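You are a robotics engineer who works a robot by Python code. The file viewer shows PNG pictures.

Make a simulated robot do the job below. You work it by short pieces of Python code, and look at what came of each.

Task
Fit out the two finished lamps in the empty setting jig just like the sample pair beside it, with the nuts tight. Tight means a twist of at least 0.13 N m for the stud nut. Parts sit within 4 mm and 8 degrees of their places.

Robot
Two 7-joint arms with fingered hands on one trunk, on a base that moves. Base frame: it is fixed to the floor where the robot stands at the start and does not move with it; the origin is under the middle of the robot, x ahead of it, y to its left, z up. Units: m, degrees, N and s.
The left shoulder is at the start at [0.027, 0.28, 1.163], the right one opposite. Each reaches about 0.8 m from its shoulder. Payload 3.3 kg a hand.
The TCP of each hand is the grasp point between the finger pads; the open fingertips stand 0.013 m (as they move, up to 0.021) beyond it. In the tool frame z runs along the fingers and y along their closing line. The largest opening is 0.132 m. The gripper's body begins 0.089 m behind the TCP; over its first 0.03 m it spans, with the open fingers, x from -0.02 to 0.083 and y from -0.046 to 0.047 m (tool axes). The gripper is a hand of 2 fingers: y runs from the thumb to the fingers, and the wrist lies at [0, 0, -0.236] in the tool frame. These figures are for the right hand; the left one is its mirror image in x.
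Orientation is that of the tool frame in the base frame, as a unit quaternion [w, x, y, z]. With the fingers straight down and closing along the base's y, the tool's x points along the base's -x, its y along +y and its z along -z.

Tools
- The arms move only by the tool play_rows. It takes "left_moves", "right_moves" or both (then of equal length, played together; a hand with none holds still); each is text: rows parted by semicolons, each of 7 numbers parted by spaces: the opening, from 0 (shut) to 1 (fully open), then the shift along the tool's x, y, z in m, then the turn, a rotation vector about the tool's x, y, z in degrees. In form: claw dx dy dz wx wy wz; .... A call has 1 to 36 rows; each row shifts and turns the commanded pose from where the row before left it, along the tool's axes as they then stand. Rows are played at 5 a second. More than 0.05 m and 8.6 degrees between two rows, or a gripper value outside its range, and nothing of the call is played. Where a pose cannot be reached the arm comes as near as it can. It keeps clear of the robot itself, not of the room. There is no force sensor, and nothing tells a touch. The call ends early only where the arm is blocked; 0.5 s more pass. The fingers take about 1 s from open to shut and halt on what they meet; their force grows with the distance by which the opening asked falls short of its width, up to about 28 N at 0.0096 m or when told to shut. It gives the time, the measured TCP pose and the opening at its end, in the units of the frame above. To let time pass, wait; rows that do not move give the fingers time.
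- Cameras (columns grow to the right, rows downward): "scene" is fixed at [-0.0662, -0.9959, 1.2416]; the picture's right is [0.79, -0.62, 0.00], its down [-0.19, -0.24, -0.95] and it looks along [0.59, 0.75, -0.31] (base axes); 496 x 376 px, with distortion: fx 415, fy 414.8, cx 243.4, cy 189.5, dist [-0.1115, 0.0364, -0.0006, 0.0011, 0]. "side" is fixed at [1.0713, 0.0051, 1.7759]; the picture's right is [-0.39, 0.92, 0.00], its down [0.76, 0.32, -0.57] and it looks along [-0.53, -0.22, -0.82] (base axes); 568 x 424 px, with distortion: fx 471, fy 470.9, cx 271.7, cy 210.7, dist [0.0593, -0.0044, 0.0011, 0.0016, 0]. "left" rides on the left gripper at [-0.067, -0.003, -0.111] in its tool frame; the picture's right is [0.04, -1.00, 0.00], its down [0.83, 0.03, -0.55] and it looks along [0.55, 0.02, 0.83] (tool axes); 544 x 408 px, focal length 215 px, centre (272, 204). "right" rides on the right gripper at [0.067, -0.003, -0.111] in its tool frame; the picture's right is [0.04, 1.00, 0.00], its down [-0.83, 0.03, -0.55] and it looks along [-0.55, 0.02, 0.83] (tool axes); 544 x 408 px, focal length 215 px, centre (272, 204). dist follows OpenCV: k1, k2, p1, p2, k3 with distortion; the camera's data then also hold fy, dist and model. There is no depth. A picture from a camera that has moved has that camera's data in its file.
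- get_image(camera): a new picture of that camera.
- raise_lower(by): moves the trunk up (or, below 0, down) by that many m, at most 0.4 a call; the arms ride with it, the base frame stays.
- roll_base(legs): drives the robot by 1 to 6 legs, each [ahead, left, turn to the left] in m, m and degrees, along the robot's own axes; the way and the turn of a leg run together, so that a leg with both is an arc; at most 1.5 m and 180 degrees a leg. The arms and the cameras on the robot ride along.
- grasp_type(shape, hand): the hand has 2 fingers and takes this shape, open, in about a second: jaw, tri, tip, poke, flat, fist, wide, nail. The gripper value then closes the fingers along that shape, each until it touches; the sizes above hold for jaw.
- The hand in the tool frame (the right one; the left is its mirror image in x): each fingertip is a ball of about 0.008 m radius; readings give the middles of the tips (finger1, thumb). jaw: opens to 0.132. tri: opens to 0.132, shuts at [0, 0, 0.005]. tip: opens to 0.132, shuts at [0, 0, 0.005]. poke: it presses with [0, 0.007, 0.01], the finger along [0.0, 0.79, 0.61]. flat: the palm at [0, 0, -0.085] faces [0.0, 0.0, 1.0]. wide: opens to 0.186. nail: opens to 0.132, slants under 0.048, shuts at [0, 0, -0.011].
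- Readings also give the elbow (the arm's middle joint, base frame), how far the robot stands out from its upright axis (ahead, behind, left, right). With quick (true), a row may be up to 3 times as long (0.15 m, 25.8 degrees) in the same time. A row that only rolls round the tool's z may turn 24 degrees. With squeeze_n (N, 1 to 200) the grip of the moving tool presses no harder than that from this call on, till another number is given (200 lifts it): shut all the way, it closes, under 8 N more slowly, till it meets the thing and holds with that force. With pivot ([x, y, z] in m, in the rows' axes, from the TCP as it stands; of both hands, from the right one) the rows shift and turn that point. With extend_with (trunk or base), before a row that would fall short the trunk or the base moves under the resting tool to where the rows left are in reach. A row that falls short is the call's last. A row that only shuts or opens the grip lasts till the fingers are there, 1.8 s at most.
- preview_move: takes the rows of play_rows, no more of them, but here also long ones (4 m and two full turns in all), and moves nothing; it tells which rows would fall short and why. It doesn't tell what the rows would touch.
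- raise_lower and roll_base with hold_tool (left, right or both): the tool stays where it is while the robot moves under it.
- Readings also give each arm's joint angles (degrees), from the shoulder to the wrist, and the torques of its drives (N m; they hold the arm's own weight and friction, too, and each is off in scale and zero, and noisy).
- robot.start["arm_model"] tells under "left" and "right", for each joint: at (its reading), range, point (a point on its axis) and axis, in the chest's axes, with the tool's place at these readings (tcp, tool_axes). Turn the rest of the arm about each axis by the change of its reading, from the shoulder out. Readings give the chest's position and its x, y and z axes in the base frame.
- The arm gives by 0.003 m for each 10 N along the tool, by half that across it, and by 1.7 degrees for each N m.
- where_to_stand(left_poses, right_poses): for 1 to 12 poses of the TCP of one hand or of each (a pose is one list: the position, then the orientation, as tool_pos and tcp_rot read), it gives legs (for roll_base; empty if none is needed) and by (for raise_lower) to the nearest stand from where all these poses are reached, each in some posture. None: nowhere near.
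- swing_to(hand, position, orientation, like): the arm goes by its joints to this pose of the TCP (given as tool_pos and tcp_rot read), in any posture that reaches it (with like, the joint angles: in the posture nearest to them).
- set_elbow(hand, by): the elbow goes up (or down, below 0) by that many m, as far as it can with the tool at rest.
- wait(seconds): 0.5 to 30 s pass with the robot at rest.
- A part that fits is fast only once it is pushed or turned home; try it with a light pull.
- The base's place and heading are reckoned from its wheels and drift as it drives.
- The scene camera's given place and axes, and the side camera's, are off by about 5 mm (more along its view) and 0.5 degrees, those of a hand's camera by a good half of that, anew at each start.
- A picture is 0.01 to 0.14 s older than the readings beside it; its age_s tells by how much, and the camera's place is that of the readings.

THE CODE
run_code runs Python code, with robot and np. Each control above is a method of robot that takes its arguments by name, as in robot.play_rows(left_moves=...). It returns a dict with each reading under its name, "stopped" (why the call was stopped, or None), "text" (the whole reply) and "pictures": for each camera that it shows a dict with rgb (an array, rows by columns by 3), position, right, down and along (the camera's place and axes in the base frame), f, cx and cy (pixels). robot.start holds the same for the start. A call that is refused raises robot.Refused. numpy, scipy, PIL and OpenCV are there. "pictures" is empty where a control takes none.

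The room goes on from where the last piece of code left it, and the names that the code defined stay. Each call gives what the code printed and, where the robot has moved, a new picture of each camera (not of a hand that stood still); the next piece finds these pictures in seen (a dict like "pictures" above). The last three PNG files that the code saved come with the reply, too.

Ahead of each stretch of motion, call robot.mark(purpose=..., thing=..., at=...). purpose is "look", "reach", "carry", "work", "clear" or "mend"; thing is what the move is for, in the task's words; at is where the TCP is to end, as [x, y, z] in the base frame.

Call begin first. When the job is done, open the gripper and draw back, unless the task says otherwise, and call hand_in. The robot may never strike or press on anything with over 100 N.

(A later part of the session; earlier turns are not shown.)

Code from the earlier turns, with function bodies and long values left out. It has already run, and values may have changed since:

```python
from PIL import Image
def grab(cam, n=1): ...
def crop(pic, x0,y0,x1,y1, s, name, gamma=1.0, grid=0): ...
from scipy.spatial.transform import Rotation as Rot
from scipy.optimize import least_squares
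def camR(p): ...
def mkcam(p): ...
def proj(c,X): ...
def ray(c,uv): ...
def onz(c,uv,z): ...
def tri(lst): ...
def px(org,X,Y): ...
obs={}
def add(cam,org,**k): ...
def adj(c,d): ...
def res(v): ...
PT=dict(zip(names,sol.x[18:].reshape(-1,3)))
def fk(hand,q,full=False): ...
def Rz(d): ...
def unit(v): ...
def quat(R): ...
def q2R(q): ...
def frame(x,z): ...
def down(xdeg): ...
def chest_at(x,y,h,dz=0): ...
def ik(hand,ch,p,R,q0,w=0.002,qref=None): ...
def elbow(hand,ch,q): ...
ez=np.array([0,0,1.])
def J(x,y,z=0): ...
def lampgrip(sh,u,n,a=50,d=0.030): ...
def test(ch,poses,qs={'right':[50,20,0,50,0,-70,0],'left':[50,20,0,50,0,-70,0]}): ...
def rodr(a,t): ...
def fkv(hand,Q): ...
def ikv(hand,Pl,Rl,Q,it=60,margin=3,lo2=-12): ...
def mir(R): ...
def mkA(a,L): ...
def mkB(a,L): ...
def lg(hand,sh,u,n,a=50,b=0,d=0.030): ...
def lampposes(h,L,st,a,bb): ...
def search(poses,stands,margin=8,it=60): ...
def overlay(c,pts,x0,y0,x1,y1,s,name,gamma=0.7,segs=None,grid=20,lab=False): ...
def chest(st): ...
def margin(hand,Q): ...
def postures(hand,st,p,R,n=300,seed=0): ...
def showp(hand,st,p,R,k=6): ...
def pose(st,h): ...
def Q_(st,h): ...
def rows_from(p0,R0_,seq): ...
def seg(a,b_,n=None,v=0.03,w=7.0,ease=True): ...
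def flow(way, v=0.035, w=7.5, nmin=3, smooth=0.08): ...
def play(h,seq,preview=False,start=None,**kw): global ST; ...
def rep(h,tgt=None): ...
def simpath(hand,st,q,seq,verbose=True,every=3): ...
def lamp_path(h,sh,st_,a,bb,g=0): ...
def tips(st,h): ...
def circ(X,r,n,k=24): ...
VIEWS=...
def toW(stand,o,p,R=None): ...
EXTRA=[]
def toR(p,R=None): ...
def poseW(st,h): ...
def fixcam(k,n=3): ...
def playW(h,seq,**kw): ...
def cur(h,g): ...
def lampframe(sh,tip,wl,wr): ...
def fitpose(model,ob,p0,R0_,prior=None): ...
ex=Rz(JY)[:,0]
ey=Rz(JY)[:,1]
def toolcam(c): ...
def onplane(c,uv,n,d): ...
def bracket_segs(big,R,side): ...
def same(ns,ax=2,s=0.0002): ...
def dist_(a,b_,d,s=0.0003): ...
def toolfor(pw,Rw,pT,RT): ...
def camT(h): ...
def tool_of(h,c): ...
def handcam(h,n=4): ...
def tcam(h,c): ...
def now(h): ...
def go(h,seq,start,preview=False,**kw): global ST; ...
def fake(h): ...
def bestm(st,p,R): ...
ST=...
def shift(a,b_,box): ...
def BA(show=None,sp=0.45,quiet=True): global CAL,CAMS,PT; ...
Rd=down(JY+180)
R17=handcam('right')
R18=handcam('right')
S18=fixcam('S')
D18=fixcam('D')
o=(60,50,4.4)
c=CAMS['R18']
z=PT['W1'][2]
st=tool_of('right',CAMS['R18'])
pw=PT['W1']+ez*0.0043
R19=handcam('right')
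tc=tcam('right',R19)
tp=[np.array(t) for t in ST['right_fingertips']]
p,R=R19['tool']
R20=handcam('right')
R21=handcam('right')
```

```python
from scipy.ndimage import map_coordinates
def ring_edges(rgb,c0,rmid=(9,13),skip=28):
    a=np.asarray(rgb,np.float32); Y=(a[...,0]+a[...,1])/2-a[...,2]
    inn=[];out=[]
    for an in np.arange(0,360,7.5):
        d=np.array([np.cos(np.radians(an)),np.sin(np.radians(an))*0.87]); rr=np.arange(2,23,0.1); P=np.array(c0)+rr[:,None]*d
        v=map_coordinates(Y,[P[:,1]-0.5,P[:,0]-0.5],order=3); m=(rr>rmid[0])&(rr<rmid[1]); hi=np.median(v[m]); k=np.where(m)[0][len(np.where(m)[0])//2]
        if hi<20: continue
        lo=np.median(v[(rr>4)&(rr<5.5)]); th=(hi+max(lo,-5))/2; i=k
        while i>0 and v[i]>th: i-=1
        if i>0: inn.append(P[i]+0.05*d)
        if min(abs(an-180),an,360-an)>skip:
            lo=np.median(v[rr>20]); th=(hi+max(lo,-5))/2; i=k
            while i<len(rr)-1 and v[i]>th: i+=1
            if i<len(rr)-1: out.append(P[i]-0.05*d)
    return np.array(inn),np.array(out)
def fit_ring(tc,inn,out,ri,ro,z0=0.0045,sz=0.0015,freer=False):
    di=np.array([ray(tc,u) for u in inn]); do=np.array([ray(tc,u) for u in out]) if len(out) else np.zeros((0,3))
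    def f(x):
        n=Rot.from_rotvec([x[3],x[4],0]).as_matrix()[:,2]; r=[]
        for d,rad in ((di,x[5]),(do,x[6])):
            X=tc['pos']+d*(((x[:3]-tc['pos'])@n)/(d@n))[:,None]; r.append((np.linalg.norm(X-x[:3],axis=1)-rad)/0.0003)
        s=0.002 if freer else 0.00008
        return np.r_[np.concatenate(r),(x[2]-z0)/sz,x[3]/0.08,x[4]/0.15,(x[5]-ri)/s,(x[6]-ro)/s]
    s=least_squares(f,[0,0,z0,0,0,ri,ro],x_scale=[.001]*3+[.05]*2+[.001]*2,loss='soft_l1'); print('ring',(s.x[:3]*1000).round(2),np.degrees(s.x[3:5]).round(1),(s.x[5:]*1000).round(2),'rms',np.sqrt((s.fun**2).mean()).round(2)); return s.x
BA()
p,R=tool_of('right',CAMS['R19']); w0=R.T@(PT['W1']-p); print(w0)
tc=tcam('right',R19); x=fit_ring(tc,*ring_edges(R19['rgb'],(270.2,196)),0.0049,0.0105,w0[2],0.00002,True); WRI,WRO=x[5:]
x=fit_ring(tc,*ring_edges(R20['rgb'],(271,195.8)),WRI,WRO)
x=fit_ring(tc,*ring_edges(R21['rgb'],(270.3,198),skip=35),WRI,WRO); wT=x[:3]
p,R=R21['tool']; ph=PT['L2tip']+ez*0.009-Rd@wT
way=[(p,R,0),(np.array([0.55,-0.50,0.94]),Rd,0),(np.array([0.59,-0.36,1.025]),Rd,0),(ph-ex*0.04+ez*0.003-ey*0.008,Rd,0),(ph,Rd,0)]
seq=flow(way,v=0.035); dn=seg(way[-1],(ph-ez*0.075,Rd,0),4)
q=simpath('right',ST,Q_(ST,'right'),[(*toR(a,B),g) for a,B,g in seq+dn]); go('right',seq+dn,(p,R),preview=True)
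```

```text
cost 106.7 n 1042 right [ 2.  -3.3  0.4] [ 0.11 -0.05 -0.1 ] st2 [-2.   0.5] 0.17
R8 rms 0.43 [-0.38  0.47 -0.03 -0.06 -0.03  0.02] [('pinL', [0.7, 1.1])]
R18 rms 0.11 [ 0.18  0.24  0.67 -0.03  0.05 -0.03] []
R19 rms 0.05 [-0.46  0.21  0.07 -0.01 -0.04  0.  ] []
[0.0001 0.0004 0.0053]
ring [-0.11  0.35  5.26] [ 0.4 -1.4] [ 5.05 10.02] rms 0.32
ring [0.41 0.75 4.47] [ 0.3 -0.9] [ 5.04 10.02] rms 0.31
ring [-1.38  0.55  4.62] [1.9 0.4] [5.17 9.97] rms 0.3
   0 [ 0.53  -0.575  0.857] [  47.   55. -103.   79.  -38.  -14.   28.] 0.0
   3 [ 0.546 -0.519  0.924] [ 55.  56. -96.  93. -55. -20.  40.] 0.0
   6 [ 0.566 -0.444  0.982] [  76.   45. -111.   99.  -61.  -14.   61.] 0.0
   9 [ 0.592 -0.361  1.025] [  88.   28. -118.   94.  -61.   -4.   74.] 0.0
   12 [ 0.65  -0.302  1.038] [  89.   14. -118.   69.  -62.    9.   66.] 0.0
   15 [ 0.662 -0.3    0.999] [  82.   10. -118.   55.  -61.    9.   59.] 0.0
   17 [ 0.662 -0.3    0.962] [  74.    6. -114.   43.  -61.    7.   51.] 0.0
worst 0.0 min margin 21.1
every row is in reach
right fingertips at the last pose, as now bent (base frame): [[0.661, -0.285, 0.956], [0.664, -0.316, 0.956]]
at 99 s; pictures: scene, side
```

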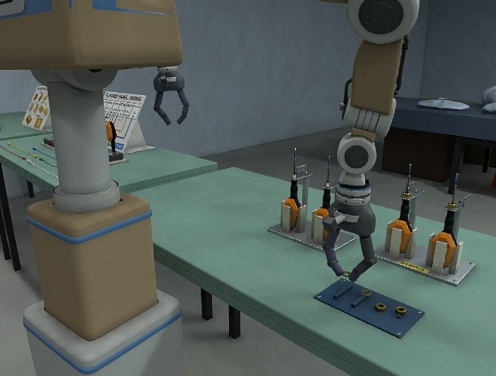

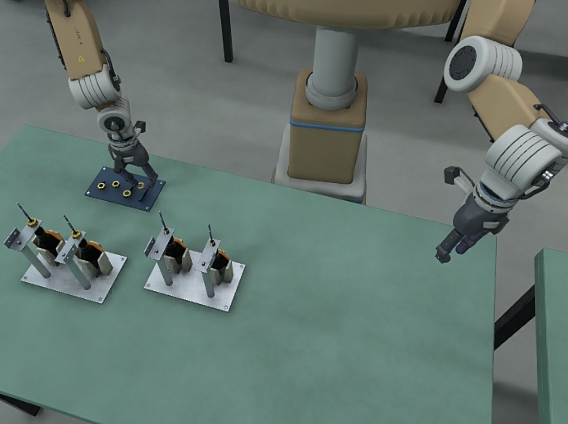

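```python
go('right',seq,(p,R)); print(ST['right_fingertips'])
R22=handcam('right'); tc=tcam('right',R22)
x=fit_ring(tc,*ring_edges(R22['rgb'],(270.3,198),skip=35),WRI,WRO)
pts={k:PT[k] for k in ('R2tip','R2end','L2tip','L2end','pinL','Lf','Ll','Lr','Rl','Rf','Rr','pinR','j_nm','j_np','j_fm','j_fp')}
overlay(R22,pts,110,90,340,270,5.5,'a.png',0.7,None,grid=10)
overlay(R22,pts,235,165,305,225,16,'b.png',0.7,None,grid=10)
```

```text
t 103.2 stopped None pos [ 0.6621 -0.299   1.0336] w 0.0184 q [  83.   13. -105.   60.  -72.    2.   57.] tq [14.88, 0.28, 4.04, -0.17, 0.14, 0.03, 0.06] err mm [ 1.9 -0.7 -3.1] deg [-0.04  0.32 -0.49]
[[-0.0001, 0.0164, 0.0042], [0.0004, -0.0144, 0.0039]]
ring [-1.19  0.67  4.32] [2.4 1.9] [5.37 9.97] rms 0.64
at 103 s; pictures: scene, right, side, a.png, b.png
```

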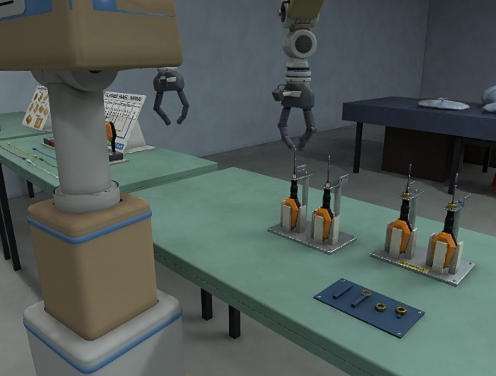

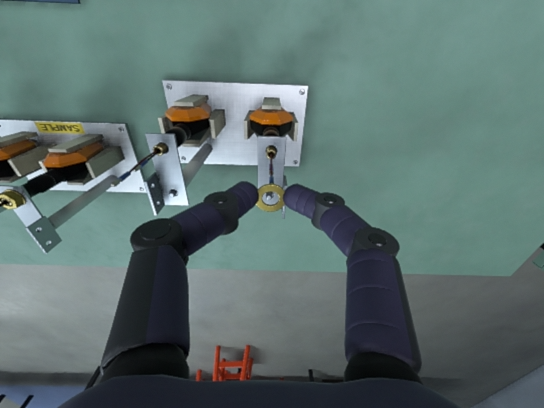

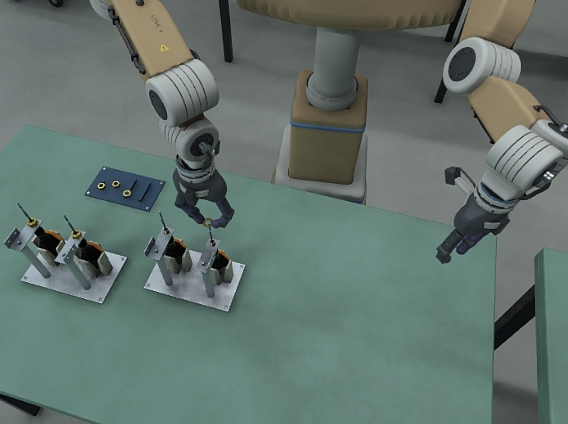

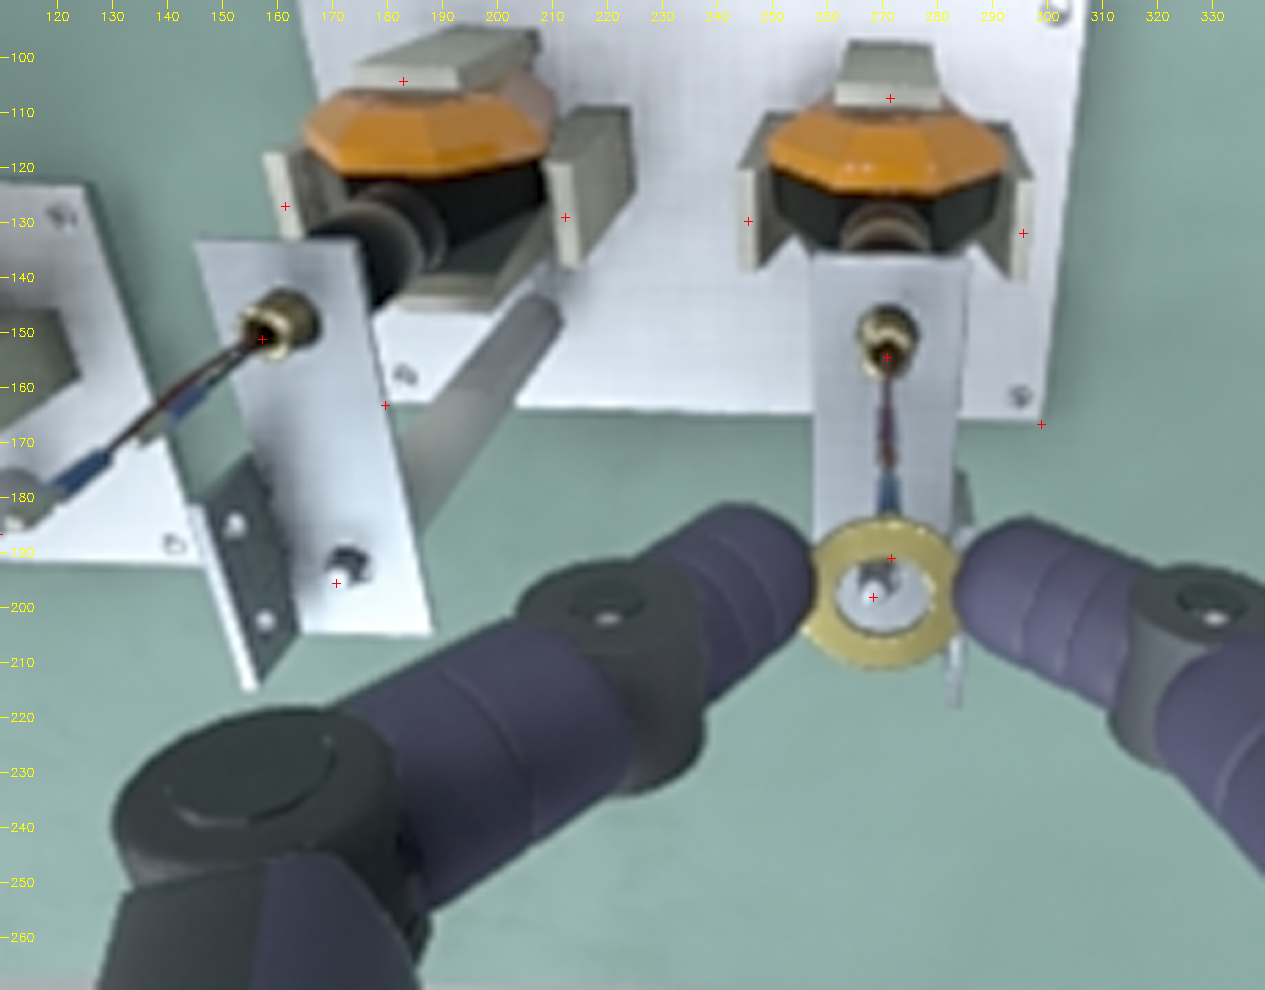

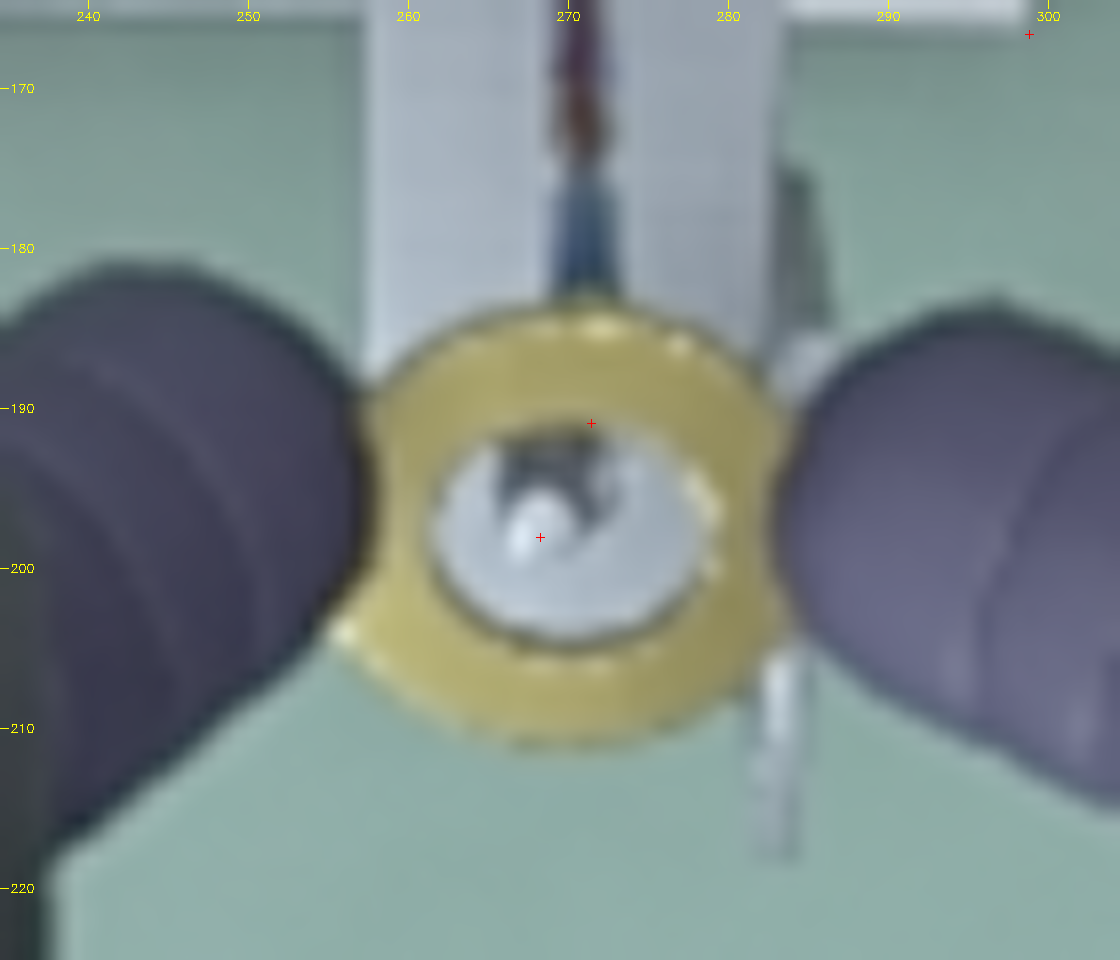

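```python
VIEWS['R22']=dict(c=R22['raw'],kind='right',stand=2)
add('R22',(110,90,5.5),Rf=(404,77),Lf=(887,96),Lr=(747,219),Ll=(1023,230),Rl=(565,214),Rr=(283,202),j_fp=(1044,420),pinR=(340,578),R2end=(264,335),L2end=(885,354),R2tip=(14,523))
add('R22',(235,165,16),pinL=(541,524))
BA(['L2tip','L2end','R2tip','R2end'])
p,R=tool_of('right',CAMS['R22']); w=p+R@wT
print('w-tip',(w-PT['L2tip'])*1000,'w-end',(w-PT['L2end'])*1000,np.degrees(Rot.from_matrix(R@Rd.T).as_rotvec()))
```

```text
cost 111.7 n 1072 right [ 2.1 -3.3  0.3] [ 0.1  -0.06 -0.11] st2 [-2.   0.6] 0.16
R19 rms 0.05 [-0.49  0.17  0.07 -0.01 -0.04  0.  ] []
R22 rms 0.23 [ 0.06  0.56 -0.54 -0.05  0.01 -0.01] []
L2tip [ 0.6615 -0.2977  1.0231]
L2end [ 0.6613 -0.2985  0.9577]
R2tip [ 0.6725 -0.3986  1.0227]
R2end [ 0.6726 -0.3985  0.9579]
w-tip [ 2.1896 -0.5806  6.7294] w-end [ 2.3353  0.258  72.1131] [-0.027   0.27   -0.4929]
at 103 s; pictures: none, as the robot has not moved
```

```python
w1=PT['L2tip']+ez*0.004-Rd@wT; w2=PT['L2end']+ez*0.0045-Rd@wT
go('right',[(p*0.4+w1*0.6,Rd,0)]+flow([(p*0.4+w1*0.6,Rd,0),(w1-ez*0.002,Rd,0),(w2,Rd,0)],v=0.01),(p,R))
R23=handcam('right'); tc=tcam('right',R23); p,R=R23['tool']
overlay(R23,pts,90,90,340,290,5,'a.png',0.7,None,grid=10)
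overlay(R23,pts,235,165,305,235,16,'b.png',0.7,[circ(PT['L2end'],0.004,ez),circ(p+R@wT,0.005,ez),circ(p+R@wT,0.010,ez)],grid=10)
```

```text
t 105.9 stopped None pos [ 0.6605 -0.298   0.9685] w 0.0184 q [  75.    9. -109.   48.  -64.    2.   50.] tq [15.09, 0.16, 2.87, -0.49, 0.01, 0.0, 0.02] err mm [0.5 1.2 1.7] deg [-0.07 -0.23  0.28]
at 106 s; pictures: scene, right, side, a.png, b.png
```

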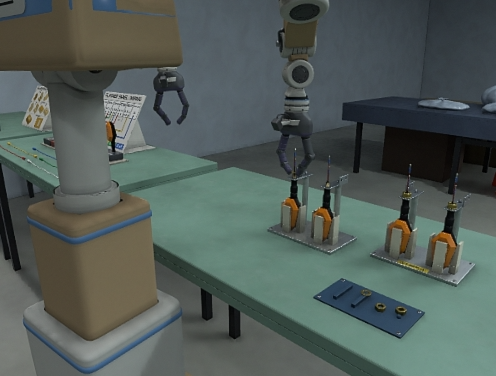

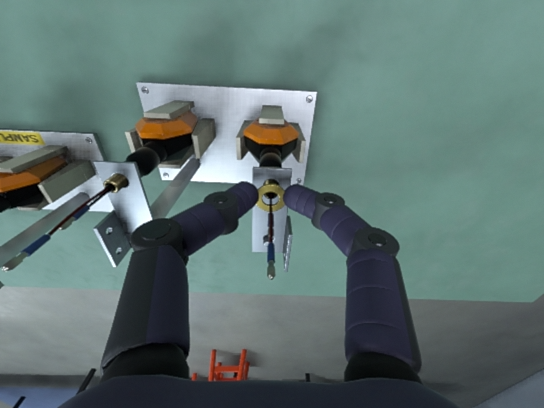

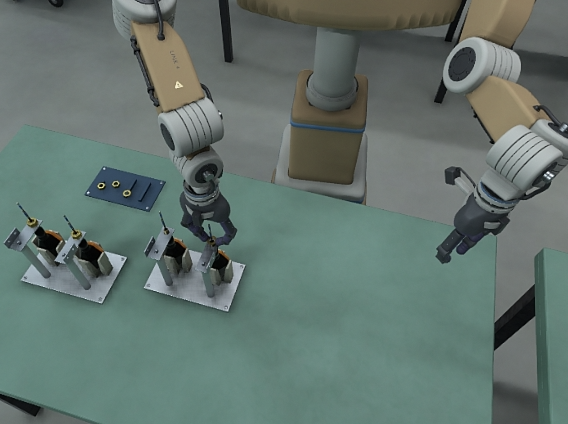

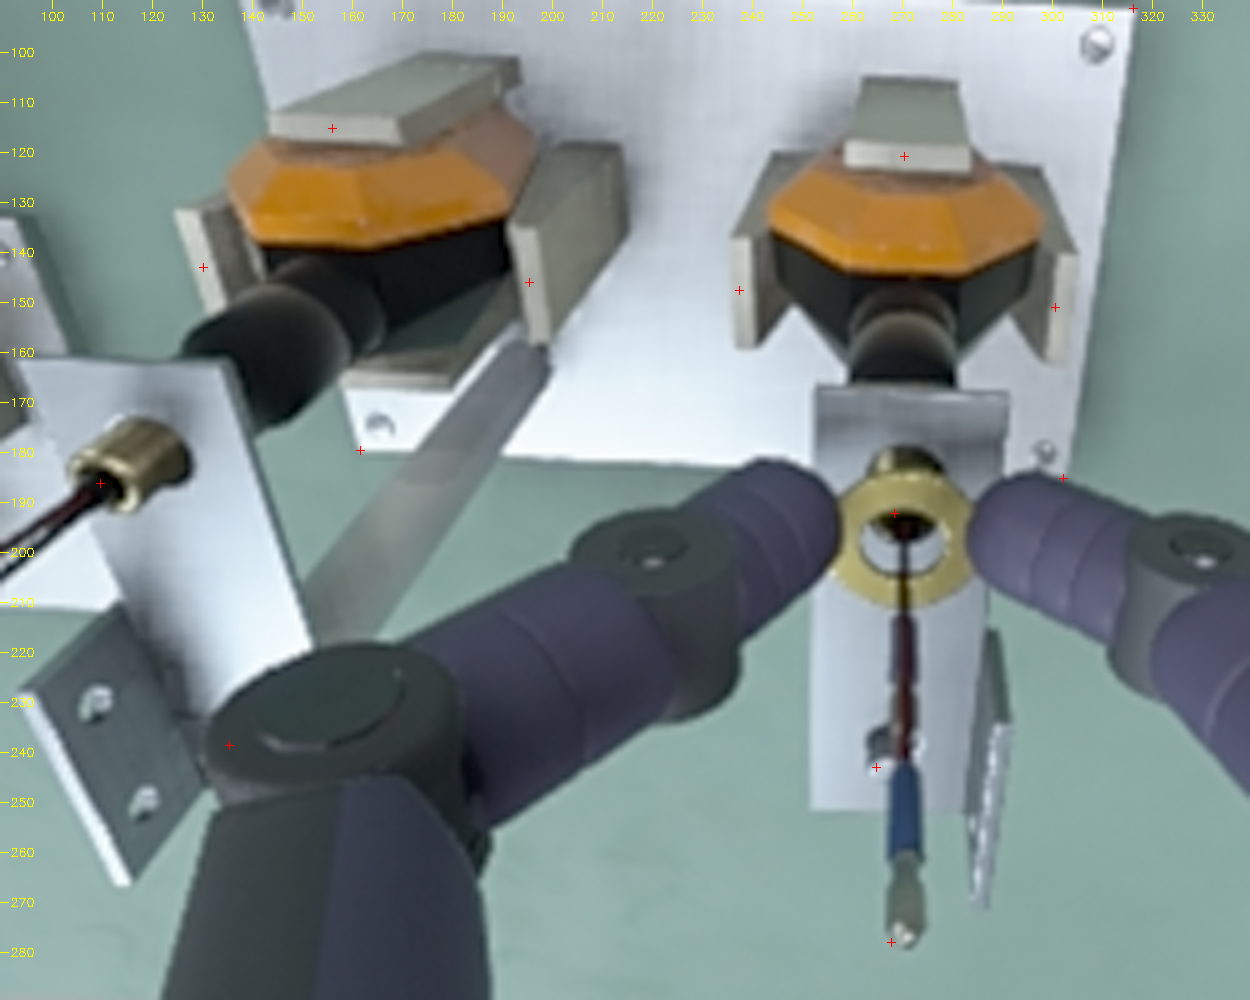

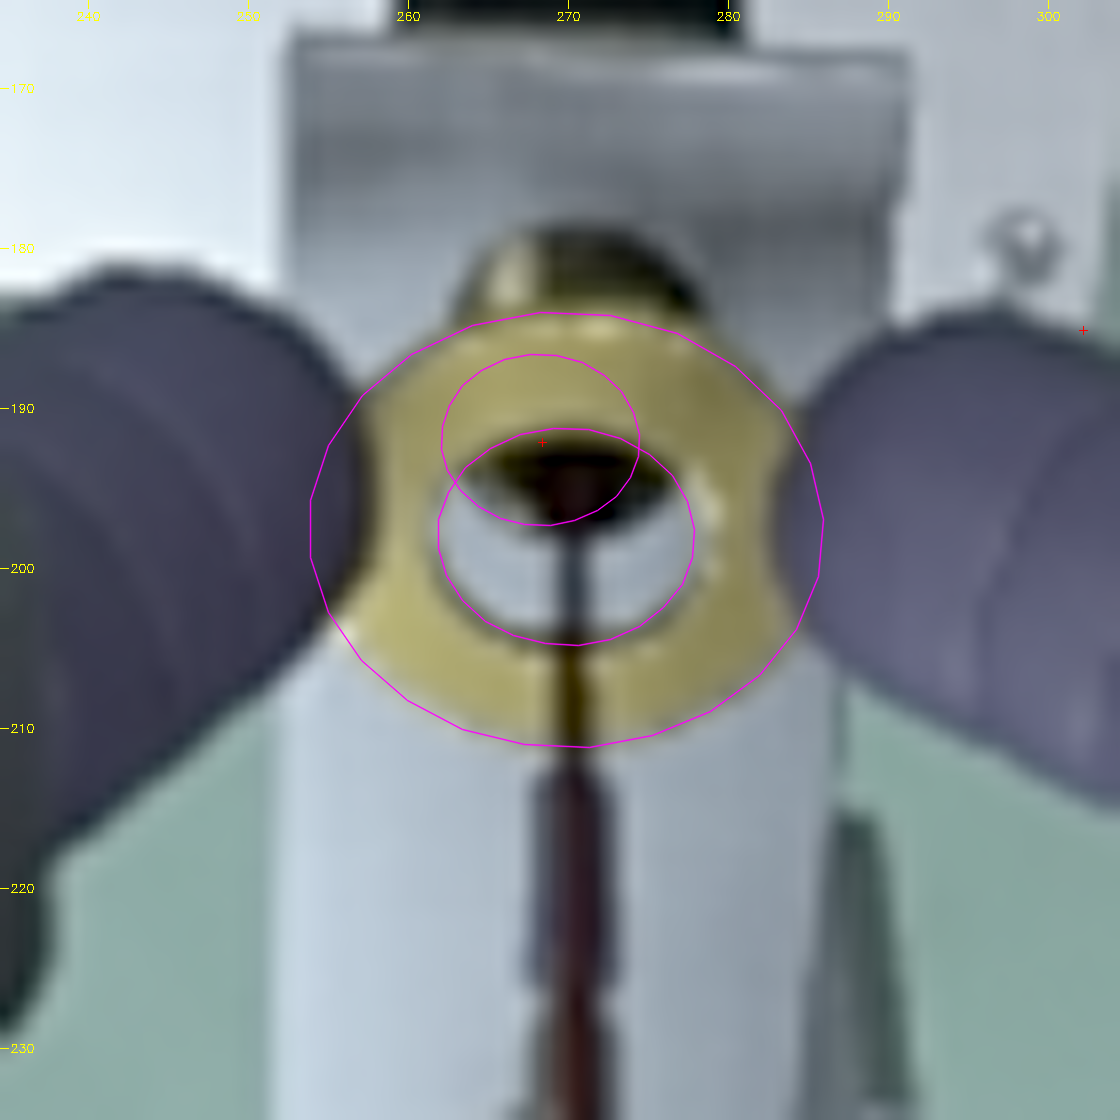

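```python
VIEWS['R23']=dict(c=R23['raw'],kind='right',stand=2)
add('R23',(90,90,5),Rf=(336,128),Lf=(907,156),Lr=(743,292),Ll=(1060,307),Rl=(531,284),j_fm=(360,452),R2end=(104,484),j_np=(1136,6),L2tip=(905,935))
add('R23',(235,165,16),L2end=(569,455))
BA(['L2tip','L2end'])
p,R=tool_of('right',CAMS['R23']); w=p+R@wT
print('w-end',(w-PT['L2end'])*1000, 'along the ray', (w-onz(CAMS['R23'],obs['L2end']['R23'],PT['L2end'][2]))*1000)
```

```text
cost 116.9 n 1098 right [ 2.  -3.3  0.3] [ 0.1  -0.03 -0.11] st2 [-1.9  0.7] 0.15
R8 rms 0.47 [-0.18  0.29  0.06 -0.07 -0.04 -0.03] [('pinL', [0.7, 1.2])]
R22 rms 0.24 [ 0.16  0.6  -0.61 -0.04  0.   -0.01] []
R23 rms 0.23 [-1.03  0.   -0.01  0.02  0.08  0.12] []
L2tip [ 0.6613 -0.2976  1.0227]
L2end [ 0.6615 -0.2983  0.9576]
w-end [0.5556 0.1958 6.3059] along the ray [ 0.0666 -0.0219  6.3059]
at 106 s; pictures: none, as the robot has not moved
```

```python
d=np.array([-0.0003,-0.0001,0])
go('right',[(p+d-ez*t,R,0) for t in (0.0015,0.004,0.0065,0.0087)],(p,R))
R24=handcam('right'); p,R=R24['tool']
overlay(R24,pts,235,165,305,235,16,'b.png',0.7,[circ(p+R@wT,0.005,ez),circ(p+R@wT,0.010,ez)],grid=10)
```

```text
t 106.9 stopped None pos [ 0.6587 -0.2981  0.9616] w 0.0185 q [  74.    8. -110.   46.  -63.    2.   50.] tq [13.63, -0.7, 2.48, -0.56, 0.07, -0.05, 0.03] err mm [-1.7  0.8  1.7] deg [0.03 0.05 0.1 ]
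at 107 s; pictures: scene, right, side, b.png
```

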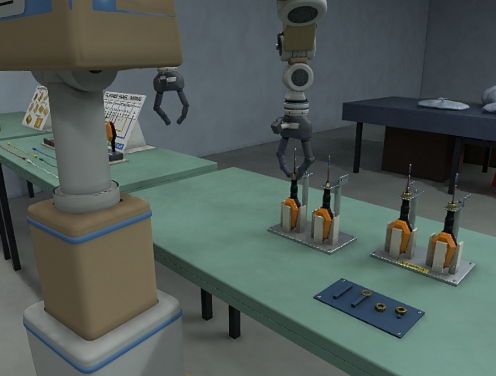

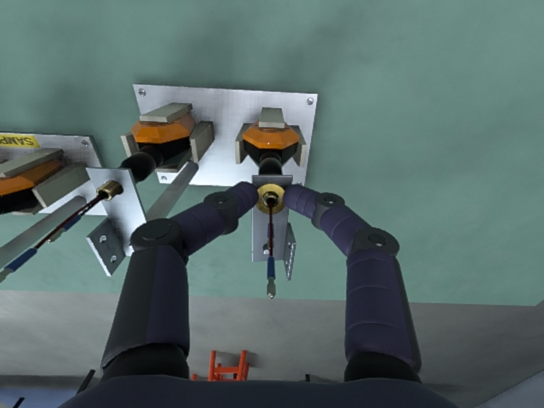

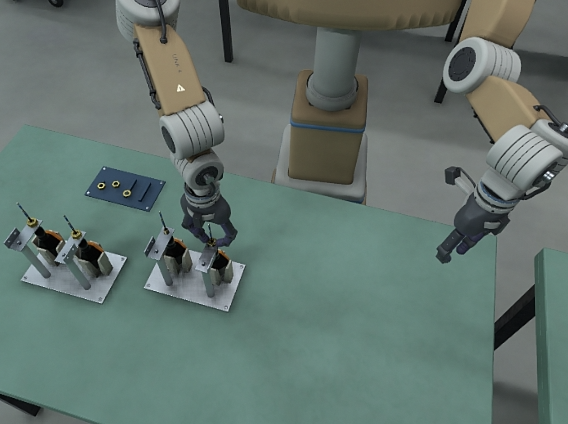

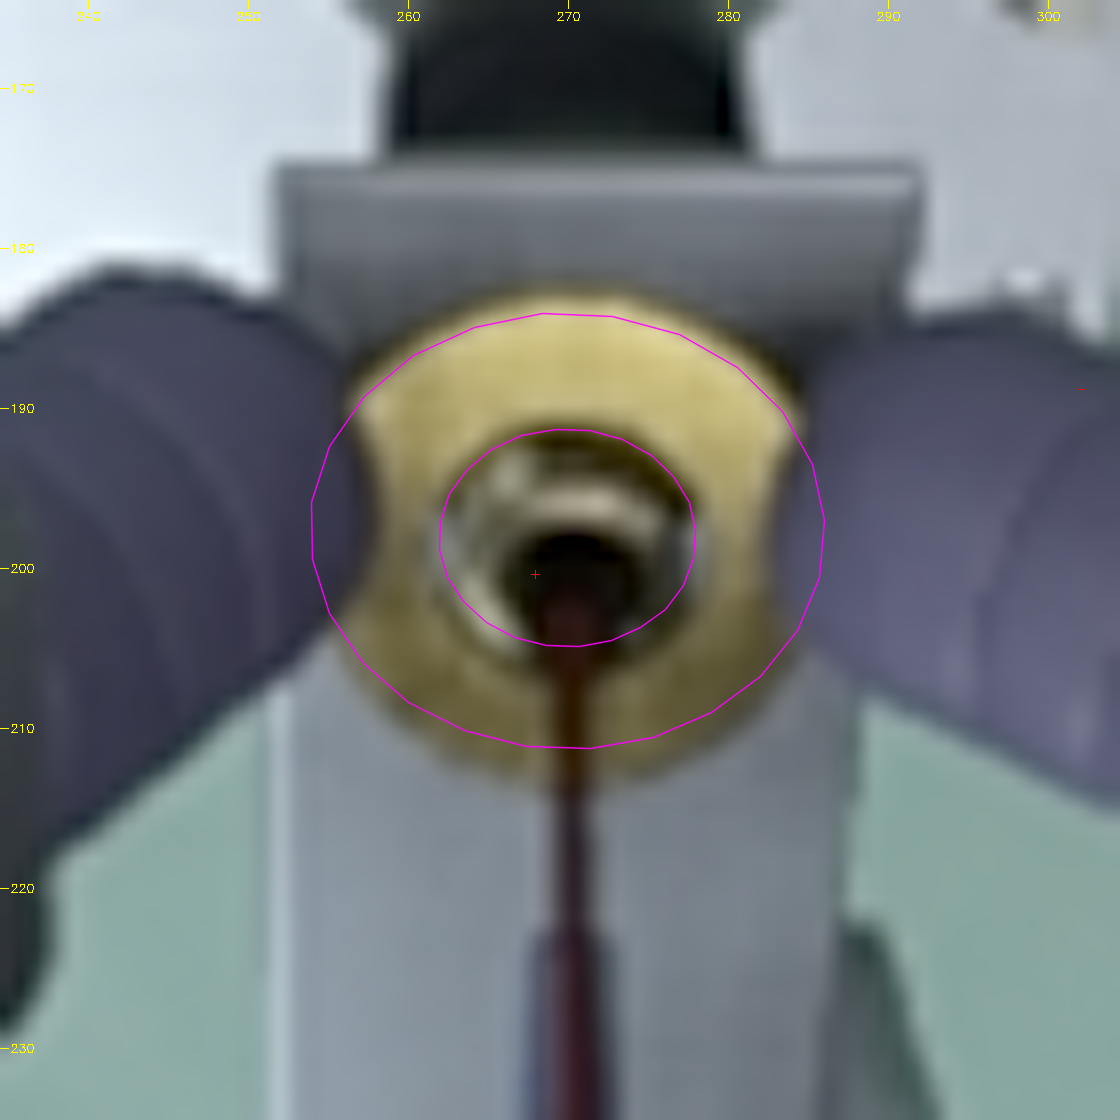

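```python
S24=fixcam('S'); D24=fixcam('D')
Image.fromarray(np.hstack([overlay(S24,[],278,160,312,190,18,None,0.6,None,grid=10),overlay(D24,[],195,228,229,258,18,None,0.6,None,grid=10)])).save('b.png')
overlay(R24,pts,90,80,340,310,5,'a.png',0.7,None,grid=10)
```

```text
at 107 s; pictures: b.png, a.png
```

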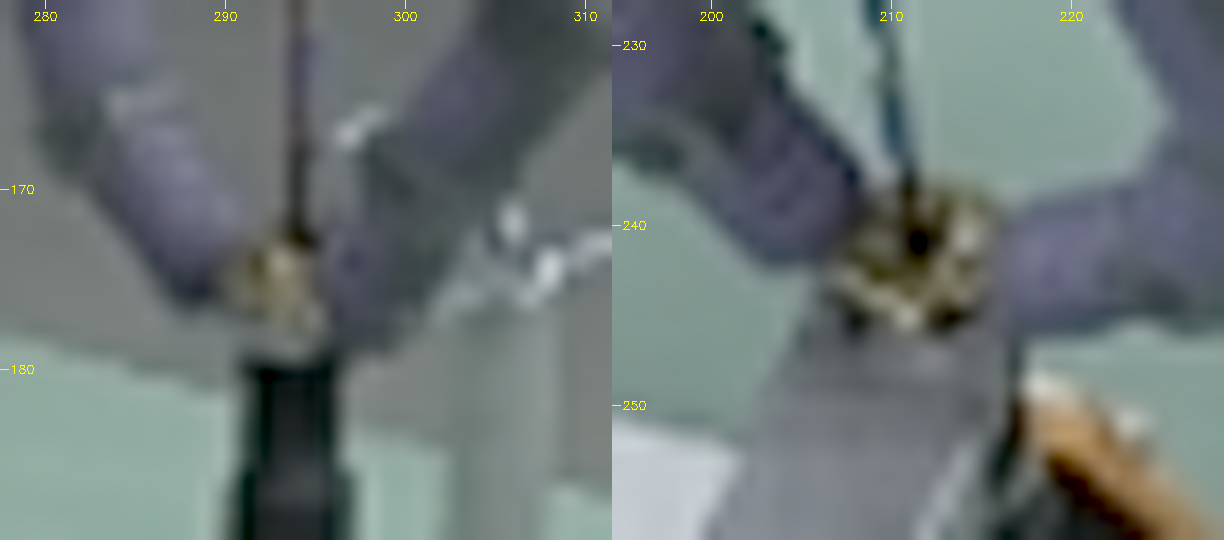

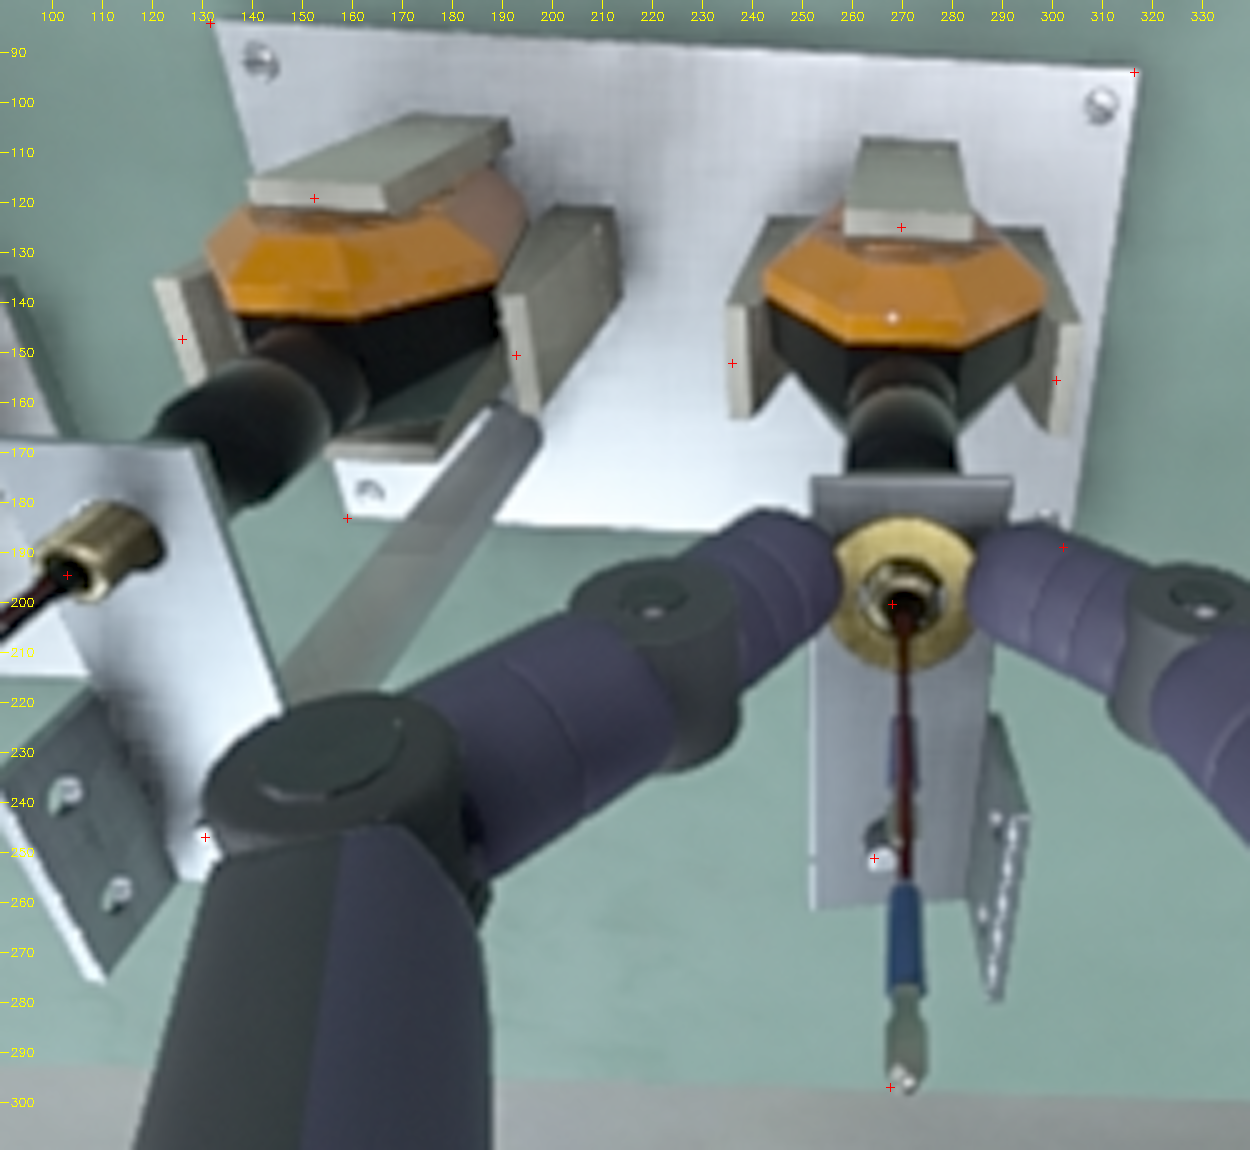

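```python
def pnp(c,feats,org,sp=0.4,verbose=True):
    ns=list(feats); X=np.array([PT[n] for n in ns]); U=np.array([px(org,*feats[n]) for n in ns])
    sg=np.r_[[.001]*3,[np.radians(.2)]*3]
    s=least_squares(lambda d:np.r_[((proj(adj(c,d),X)-U)/sp).ravel(),d/sg],np.zeros(6),x_scale=sg,loss='soft_l1',f_scale=1.5)
    c2=adj(c,s.x); c2['tool']=tool_of('right',c2)
    if verbose: print('pnp',(s.x[:3]*1000).round(1),np.degrees(s.x[3:]).round(2),'res',dict(zip(ns,np.abs(proj(c2,X)-U).max(1).round(1).tolist())))
    return c2
c=pnp(R24,dict(j_nm=(214,19),j_np=(1139,68),Rf=(318,195),Lf=(908,224),Lr=(737,362),Ll=(1063,378),Rl=(519,353),j_fm=(350,517),R2end=(71,576),pinL=(881,858)),(90,80,5))
p,R=c['tool']; print(p,'w-end',(p+R@wT-PT['L2end'])*1000)
o=(235,165,16)
print('stud now',(onz(c,px(o,571,578),PT['L2end'][2])-PT['L2end'])*1000,'tip',(onz(c,px((90,80,5),905,1080),PT['L2tip'][2])-PT['L2tip'])*1000)
tc=tcam('right',R24)
out=np.array([px(o,*q) for q in [(400,335),(480,299),(570,288),(660,303),(740,338),(400,730),(480,780),(570,796),(660,782),(740,735)]])
inn=np.array([px(o,*q) for q in [(570,418),(490,442),(650,440),(437,520),(703,520),(440,600),(700,600)]])
di=np.array([ray(tc,u) for u in inn]); do=np.array([ray(tc,u) for u in out])
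for t0_ in (0.3,0.8):
    def f(x):
        n=Rot.from_rotvec([x[3],x[4],0]).as_matrix()[:,2]; r=[]
        for d,rad in ((di,0.0052),(do,0.010)):
            X=tc['pos']+d*(((x[:3]-tc['pos'])@n)/(d@n))[:,None]; r.append((np.linalg.norm(X-x[:3],axis=1)-rad)/0.0002)
        return np.r_[np.concatenate(r),(x[2]-0.0045)/0.001,x[3]/0.08]
    s=least_squares(f,[0,0,0.0045,0,-t0_],x_scale=[.001]*3+[.05]*2); print((s.x[:3]*1000).round(1),np.degrees(s.x[3:]).round(0),s.cost,(p+R@s.x[:3]-PT['L2end'])*1000)
```

```text
pnp [-0.8 -0.3  0.5] [-0.15 -0.06  0.02] res {'j_nm': 0.3, 'j_np': 0.2, 'Rf': 0.1, 'Lf': 0.2, 'Lr': 0.1, 'Ll': 0.1, 'Rl': 0.4, 'j_fm': 0.0, 'R2end': 0.4, 'pinL': 0.1}
[ 0.6592 -0.299   0.9612] w-end [-0.9315  0.0242 -1.0709]
stud now [0.1153 0.3456 0.    ] tip [-0.5897  0.1256  0.    ]
[-0.7  0.7  3.2] [ -1. -20.] 6.726590804649302 [-1.5839  0.0555  0.3735]
[-0.7  0.7  3.2] [ -1. -20.] 6.726590804400529 [-1.5839  0.0555  0.3735]
at 107 s; pictures: none, as the robot has not moved
```

```python
robot.mark(purpose='carry',thing='washer',at=[float(v) for v in toR(p+ex*0.0016)])
go('right',[(p+ex*0.0009+ez*0.0002,R,0),(p+ex*0.0017+ez*0.0002,R,0)],(p,R))
R25=handcam('right')
Image.fromarray(np.hstack([crop(R24,240,165,300,235,10,None,0.7,10),crop(R25,240,165,300,235,10,None,0.7,10)])).save('b.png')
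print(shift(R24,R25,(130,80,320,170)))
```

```text
t 107.6 stopped None pos [ 0.6613 -0.2991  0.9625] w 0.0191 q [  74.    8. -110.   45.  -63.    3.   49.] tq [13.58, -0.37, 2.18, -0.77, 0.09, -0.11, 0.01] err mm [ 0.4 -0.3  1.1] deg [-0.12  0.2   0.09]
(array([ 0.351 , -1.5322], dtype=float32), 0.9948751388399616)
at 108 s; pictures: scene, side, b.png
```

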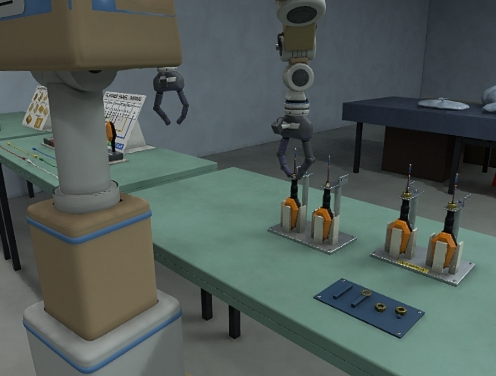

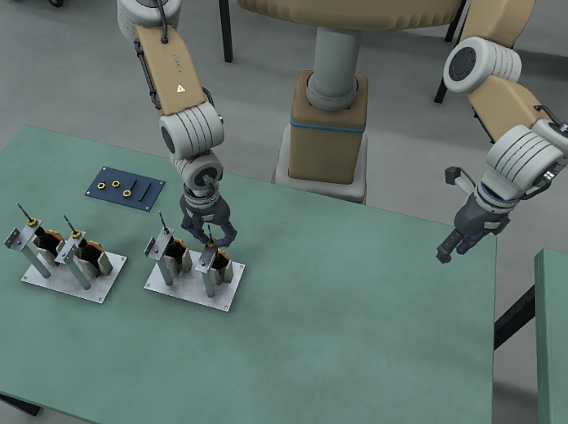

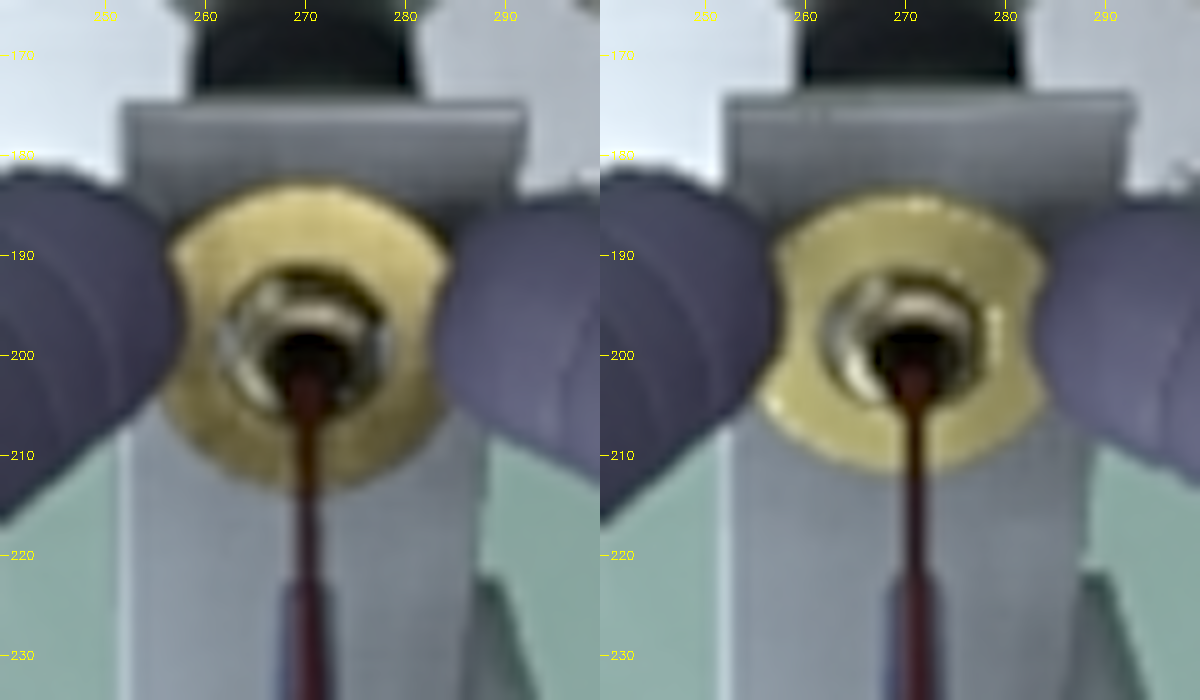

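```python
p,R=R25['tool']
robot.mark(purpose='clear',thing='washer',at=[float(v) for v in toR(p-ex*0.05+ez*0.02)])
go('right',[(p,R,0.22),(p+ez*0.002,R,0.22)]+flow([(p+ez*0.002,R,0.22),(p+ez*0.01-ex*0.005,R,0.22),(p-ex*0.05+ez*0.02,R,0.23)],v=0.02),(p,R))
R26=handcam('right')
overlay(R26,pts,90,110,340,330,5,'a.png',0.7,None,grid=10)
```

```text
t 110.7 stopped None pos [ 0.6107 -0.3037  0.9803] w 0.0293 q [  75.   17. -106.   72.  -66.   -8.   63.] tq [13.62, -0.24, 4.07, 0.28, 0.04, 0.06, 0.0] err mm [-0.9  0.8 -2.2] deg [-0.   -0.17 -0.09]
at 111 s; pictures: scene, right, side, a.png
```

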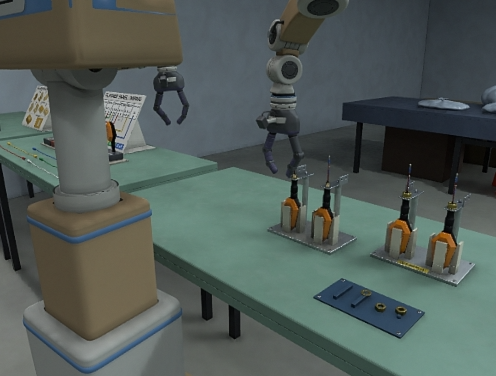

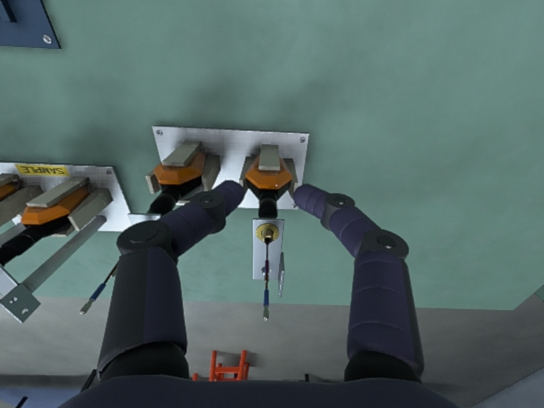

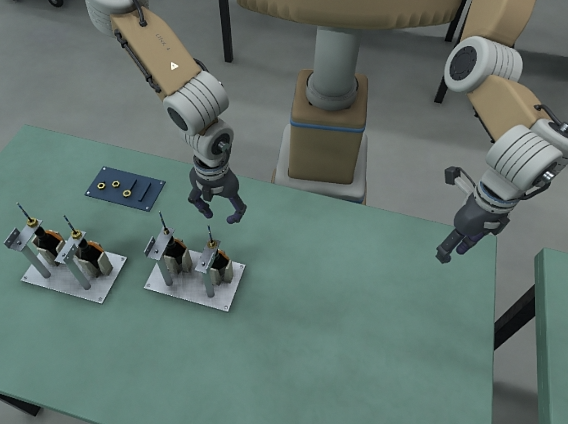

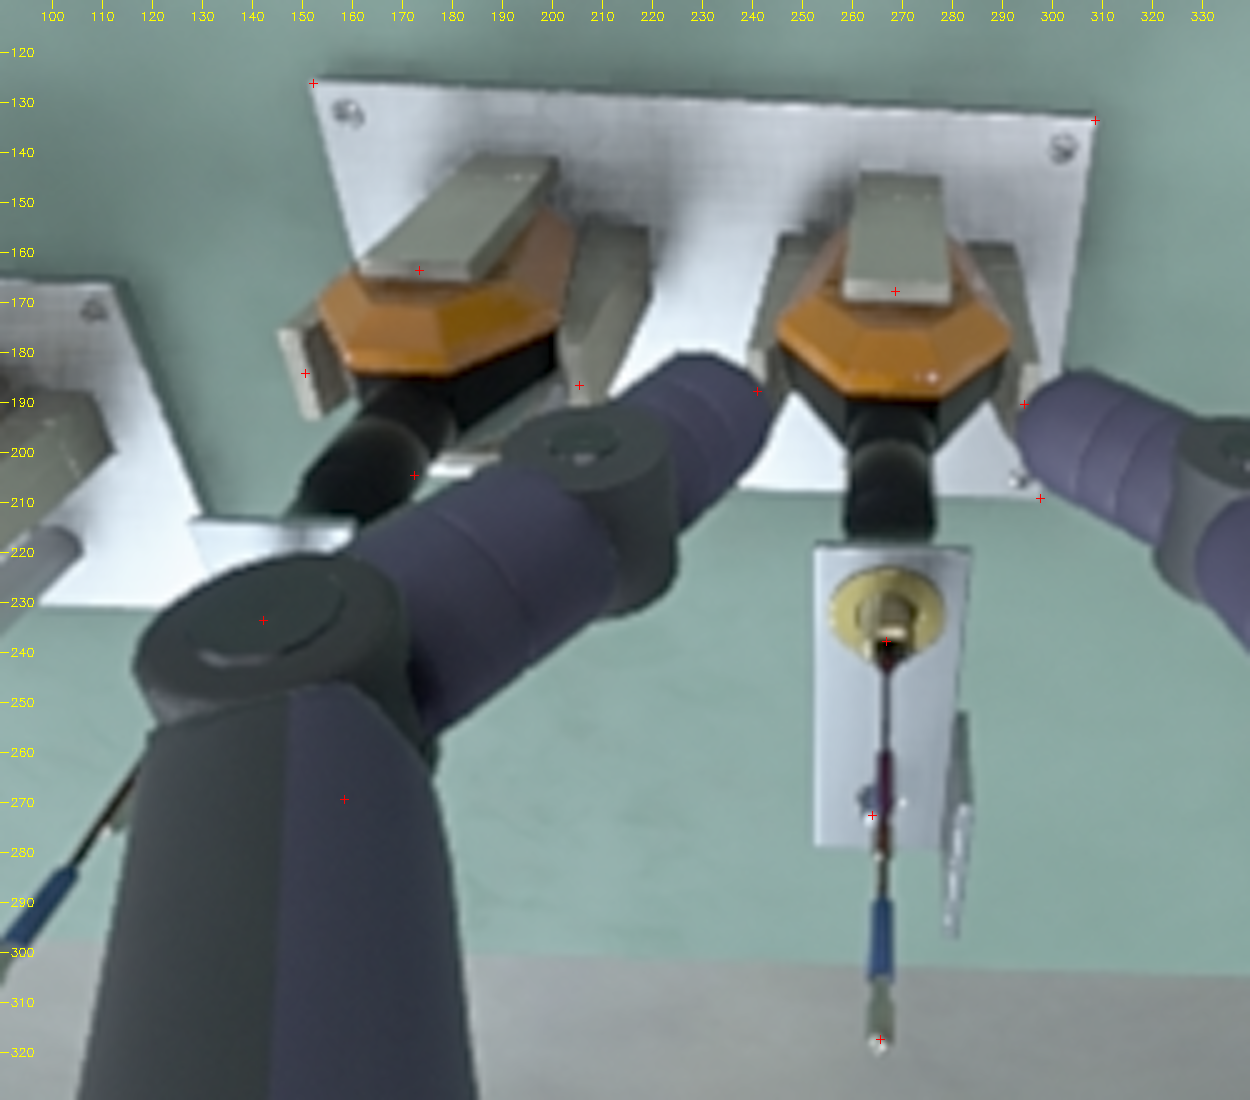

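```python
c=pnp(R26,dict(j_nm=(311,78),j_np=(1097,115),Rf=(417,269),Lf=(898,292),Rr=(301,373)),(90,110,5)); p,R=c['tool']
print('L stud now',(onz(c,px((90,110,5),886,650),PT['L2end'][2])-PT['L2end'])*1000,'tip',(onz(c,px((90,110,5),880,1046),PT['L2tip'][2])-PT['L2tip'])*1000)
pw=PT['W2']+ez*0.0045
robot.mark(purpose='reach',thing='washer',at=[float(v) for v in toR(pw)])
way=[(p,R,0.23),(np.array([0.575,-0.42,0.96]),Rd,0.23),(np.array([0.548,-0.59,0.875]),Rd,0.235),(pw+ez*0.012,Rd,0.235)]
seq=flow(way,v=0.035)
pv=robot.preview_move(right_moves=rows_from(p,R,seq))['text']; print(pv)
if 'every row is in reach' in pv: go('right',seq,(p,R))
R27=handcam('right'); print(ST['right_fingertips'])
tray={k:PT[k] for k in ('t_np','t_fp','t_nm','t_fm','W2','N1','N2')}
overlay(R27,tray,40,60,400,250,3.5,'a.png',0.7,grid=10)
```

```text
pnp [-0.4 -0.4  1.5] [-0.1   0.03 -0.  ] res {'j_nm': 0.4, 'j_np': 0.4, 'Rf': 0.1, 'Lf': 0.4, 'Rr': 0.2}
L stud now [ 1.5793 -0.1081  0.    ] tip [ 0.7391 -0.1473  0.    ]
every row is in reach
right fingertips at the last pose, as now bent (base frame): [[0.542, -0.596, 0.826], [0.547, -0.642, 0.826]]
t 114.4 stopped None pos [ 0.5446 -0.6157  0.8284] w 0.0304 q [  51.   51. -117.   65.  -28.   -1.   28.] tq [8.7, 5.31, 1.94, -0.93, -0.04, 0.07, 0.05] err mm [-0.6  0.8 -0.6] deg [ 0.11  0.43 -0.15]
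[[0.0005, 0.0228, 0.005], [0.0004, -0.0239, 0.0053]]
at 114 s; pictures: scene, right, side, a.png
```

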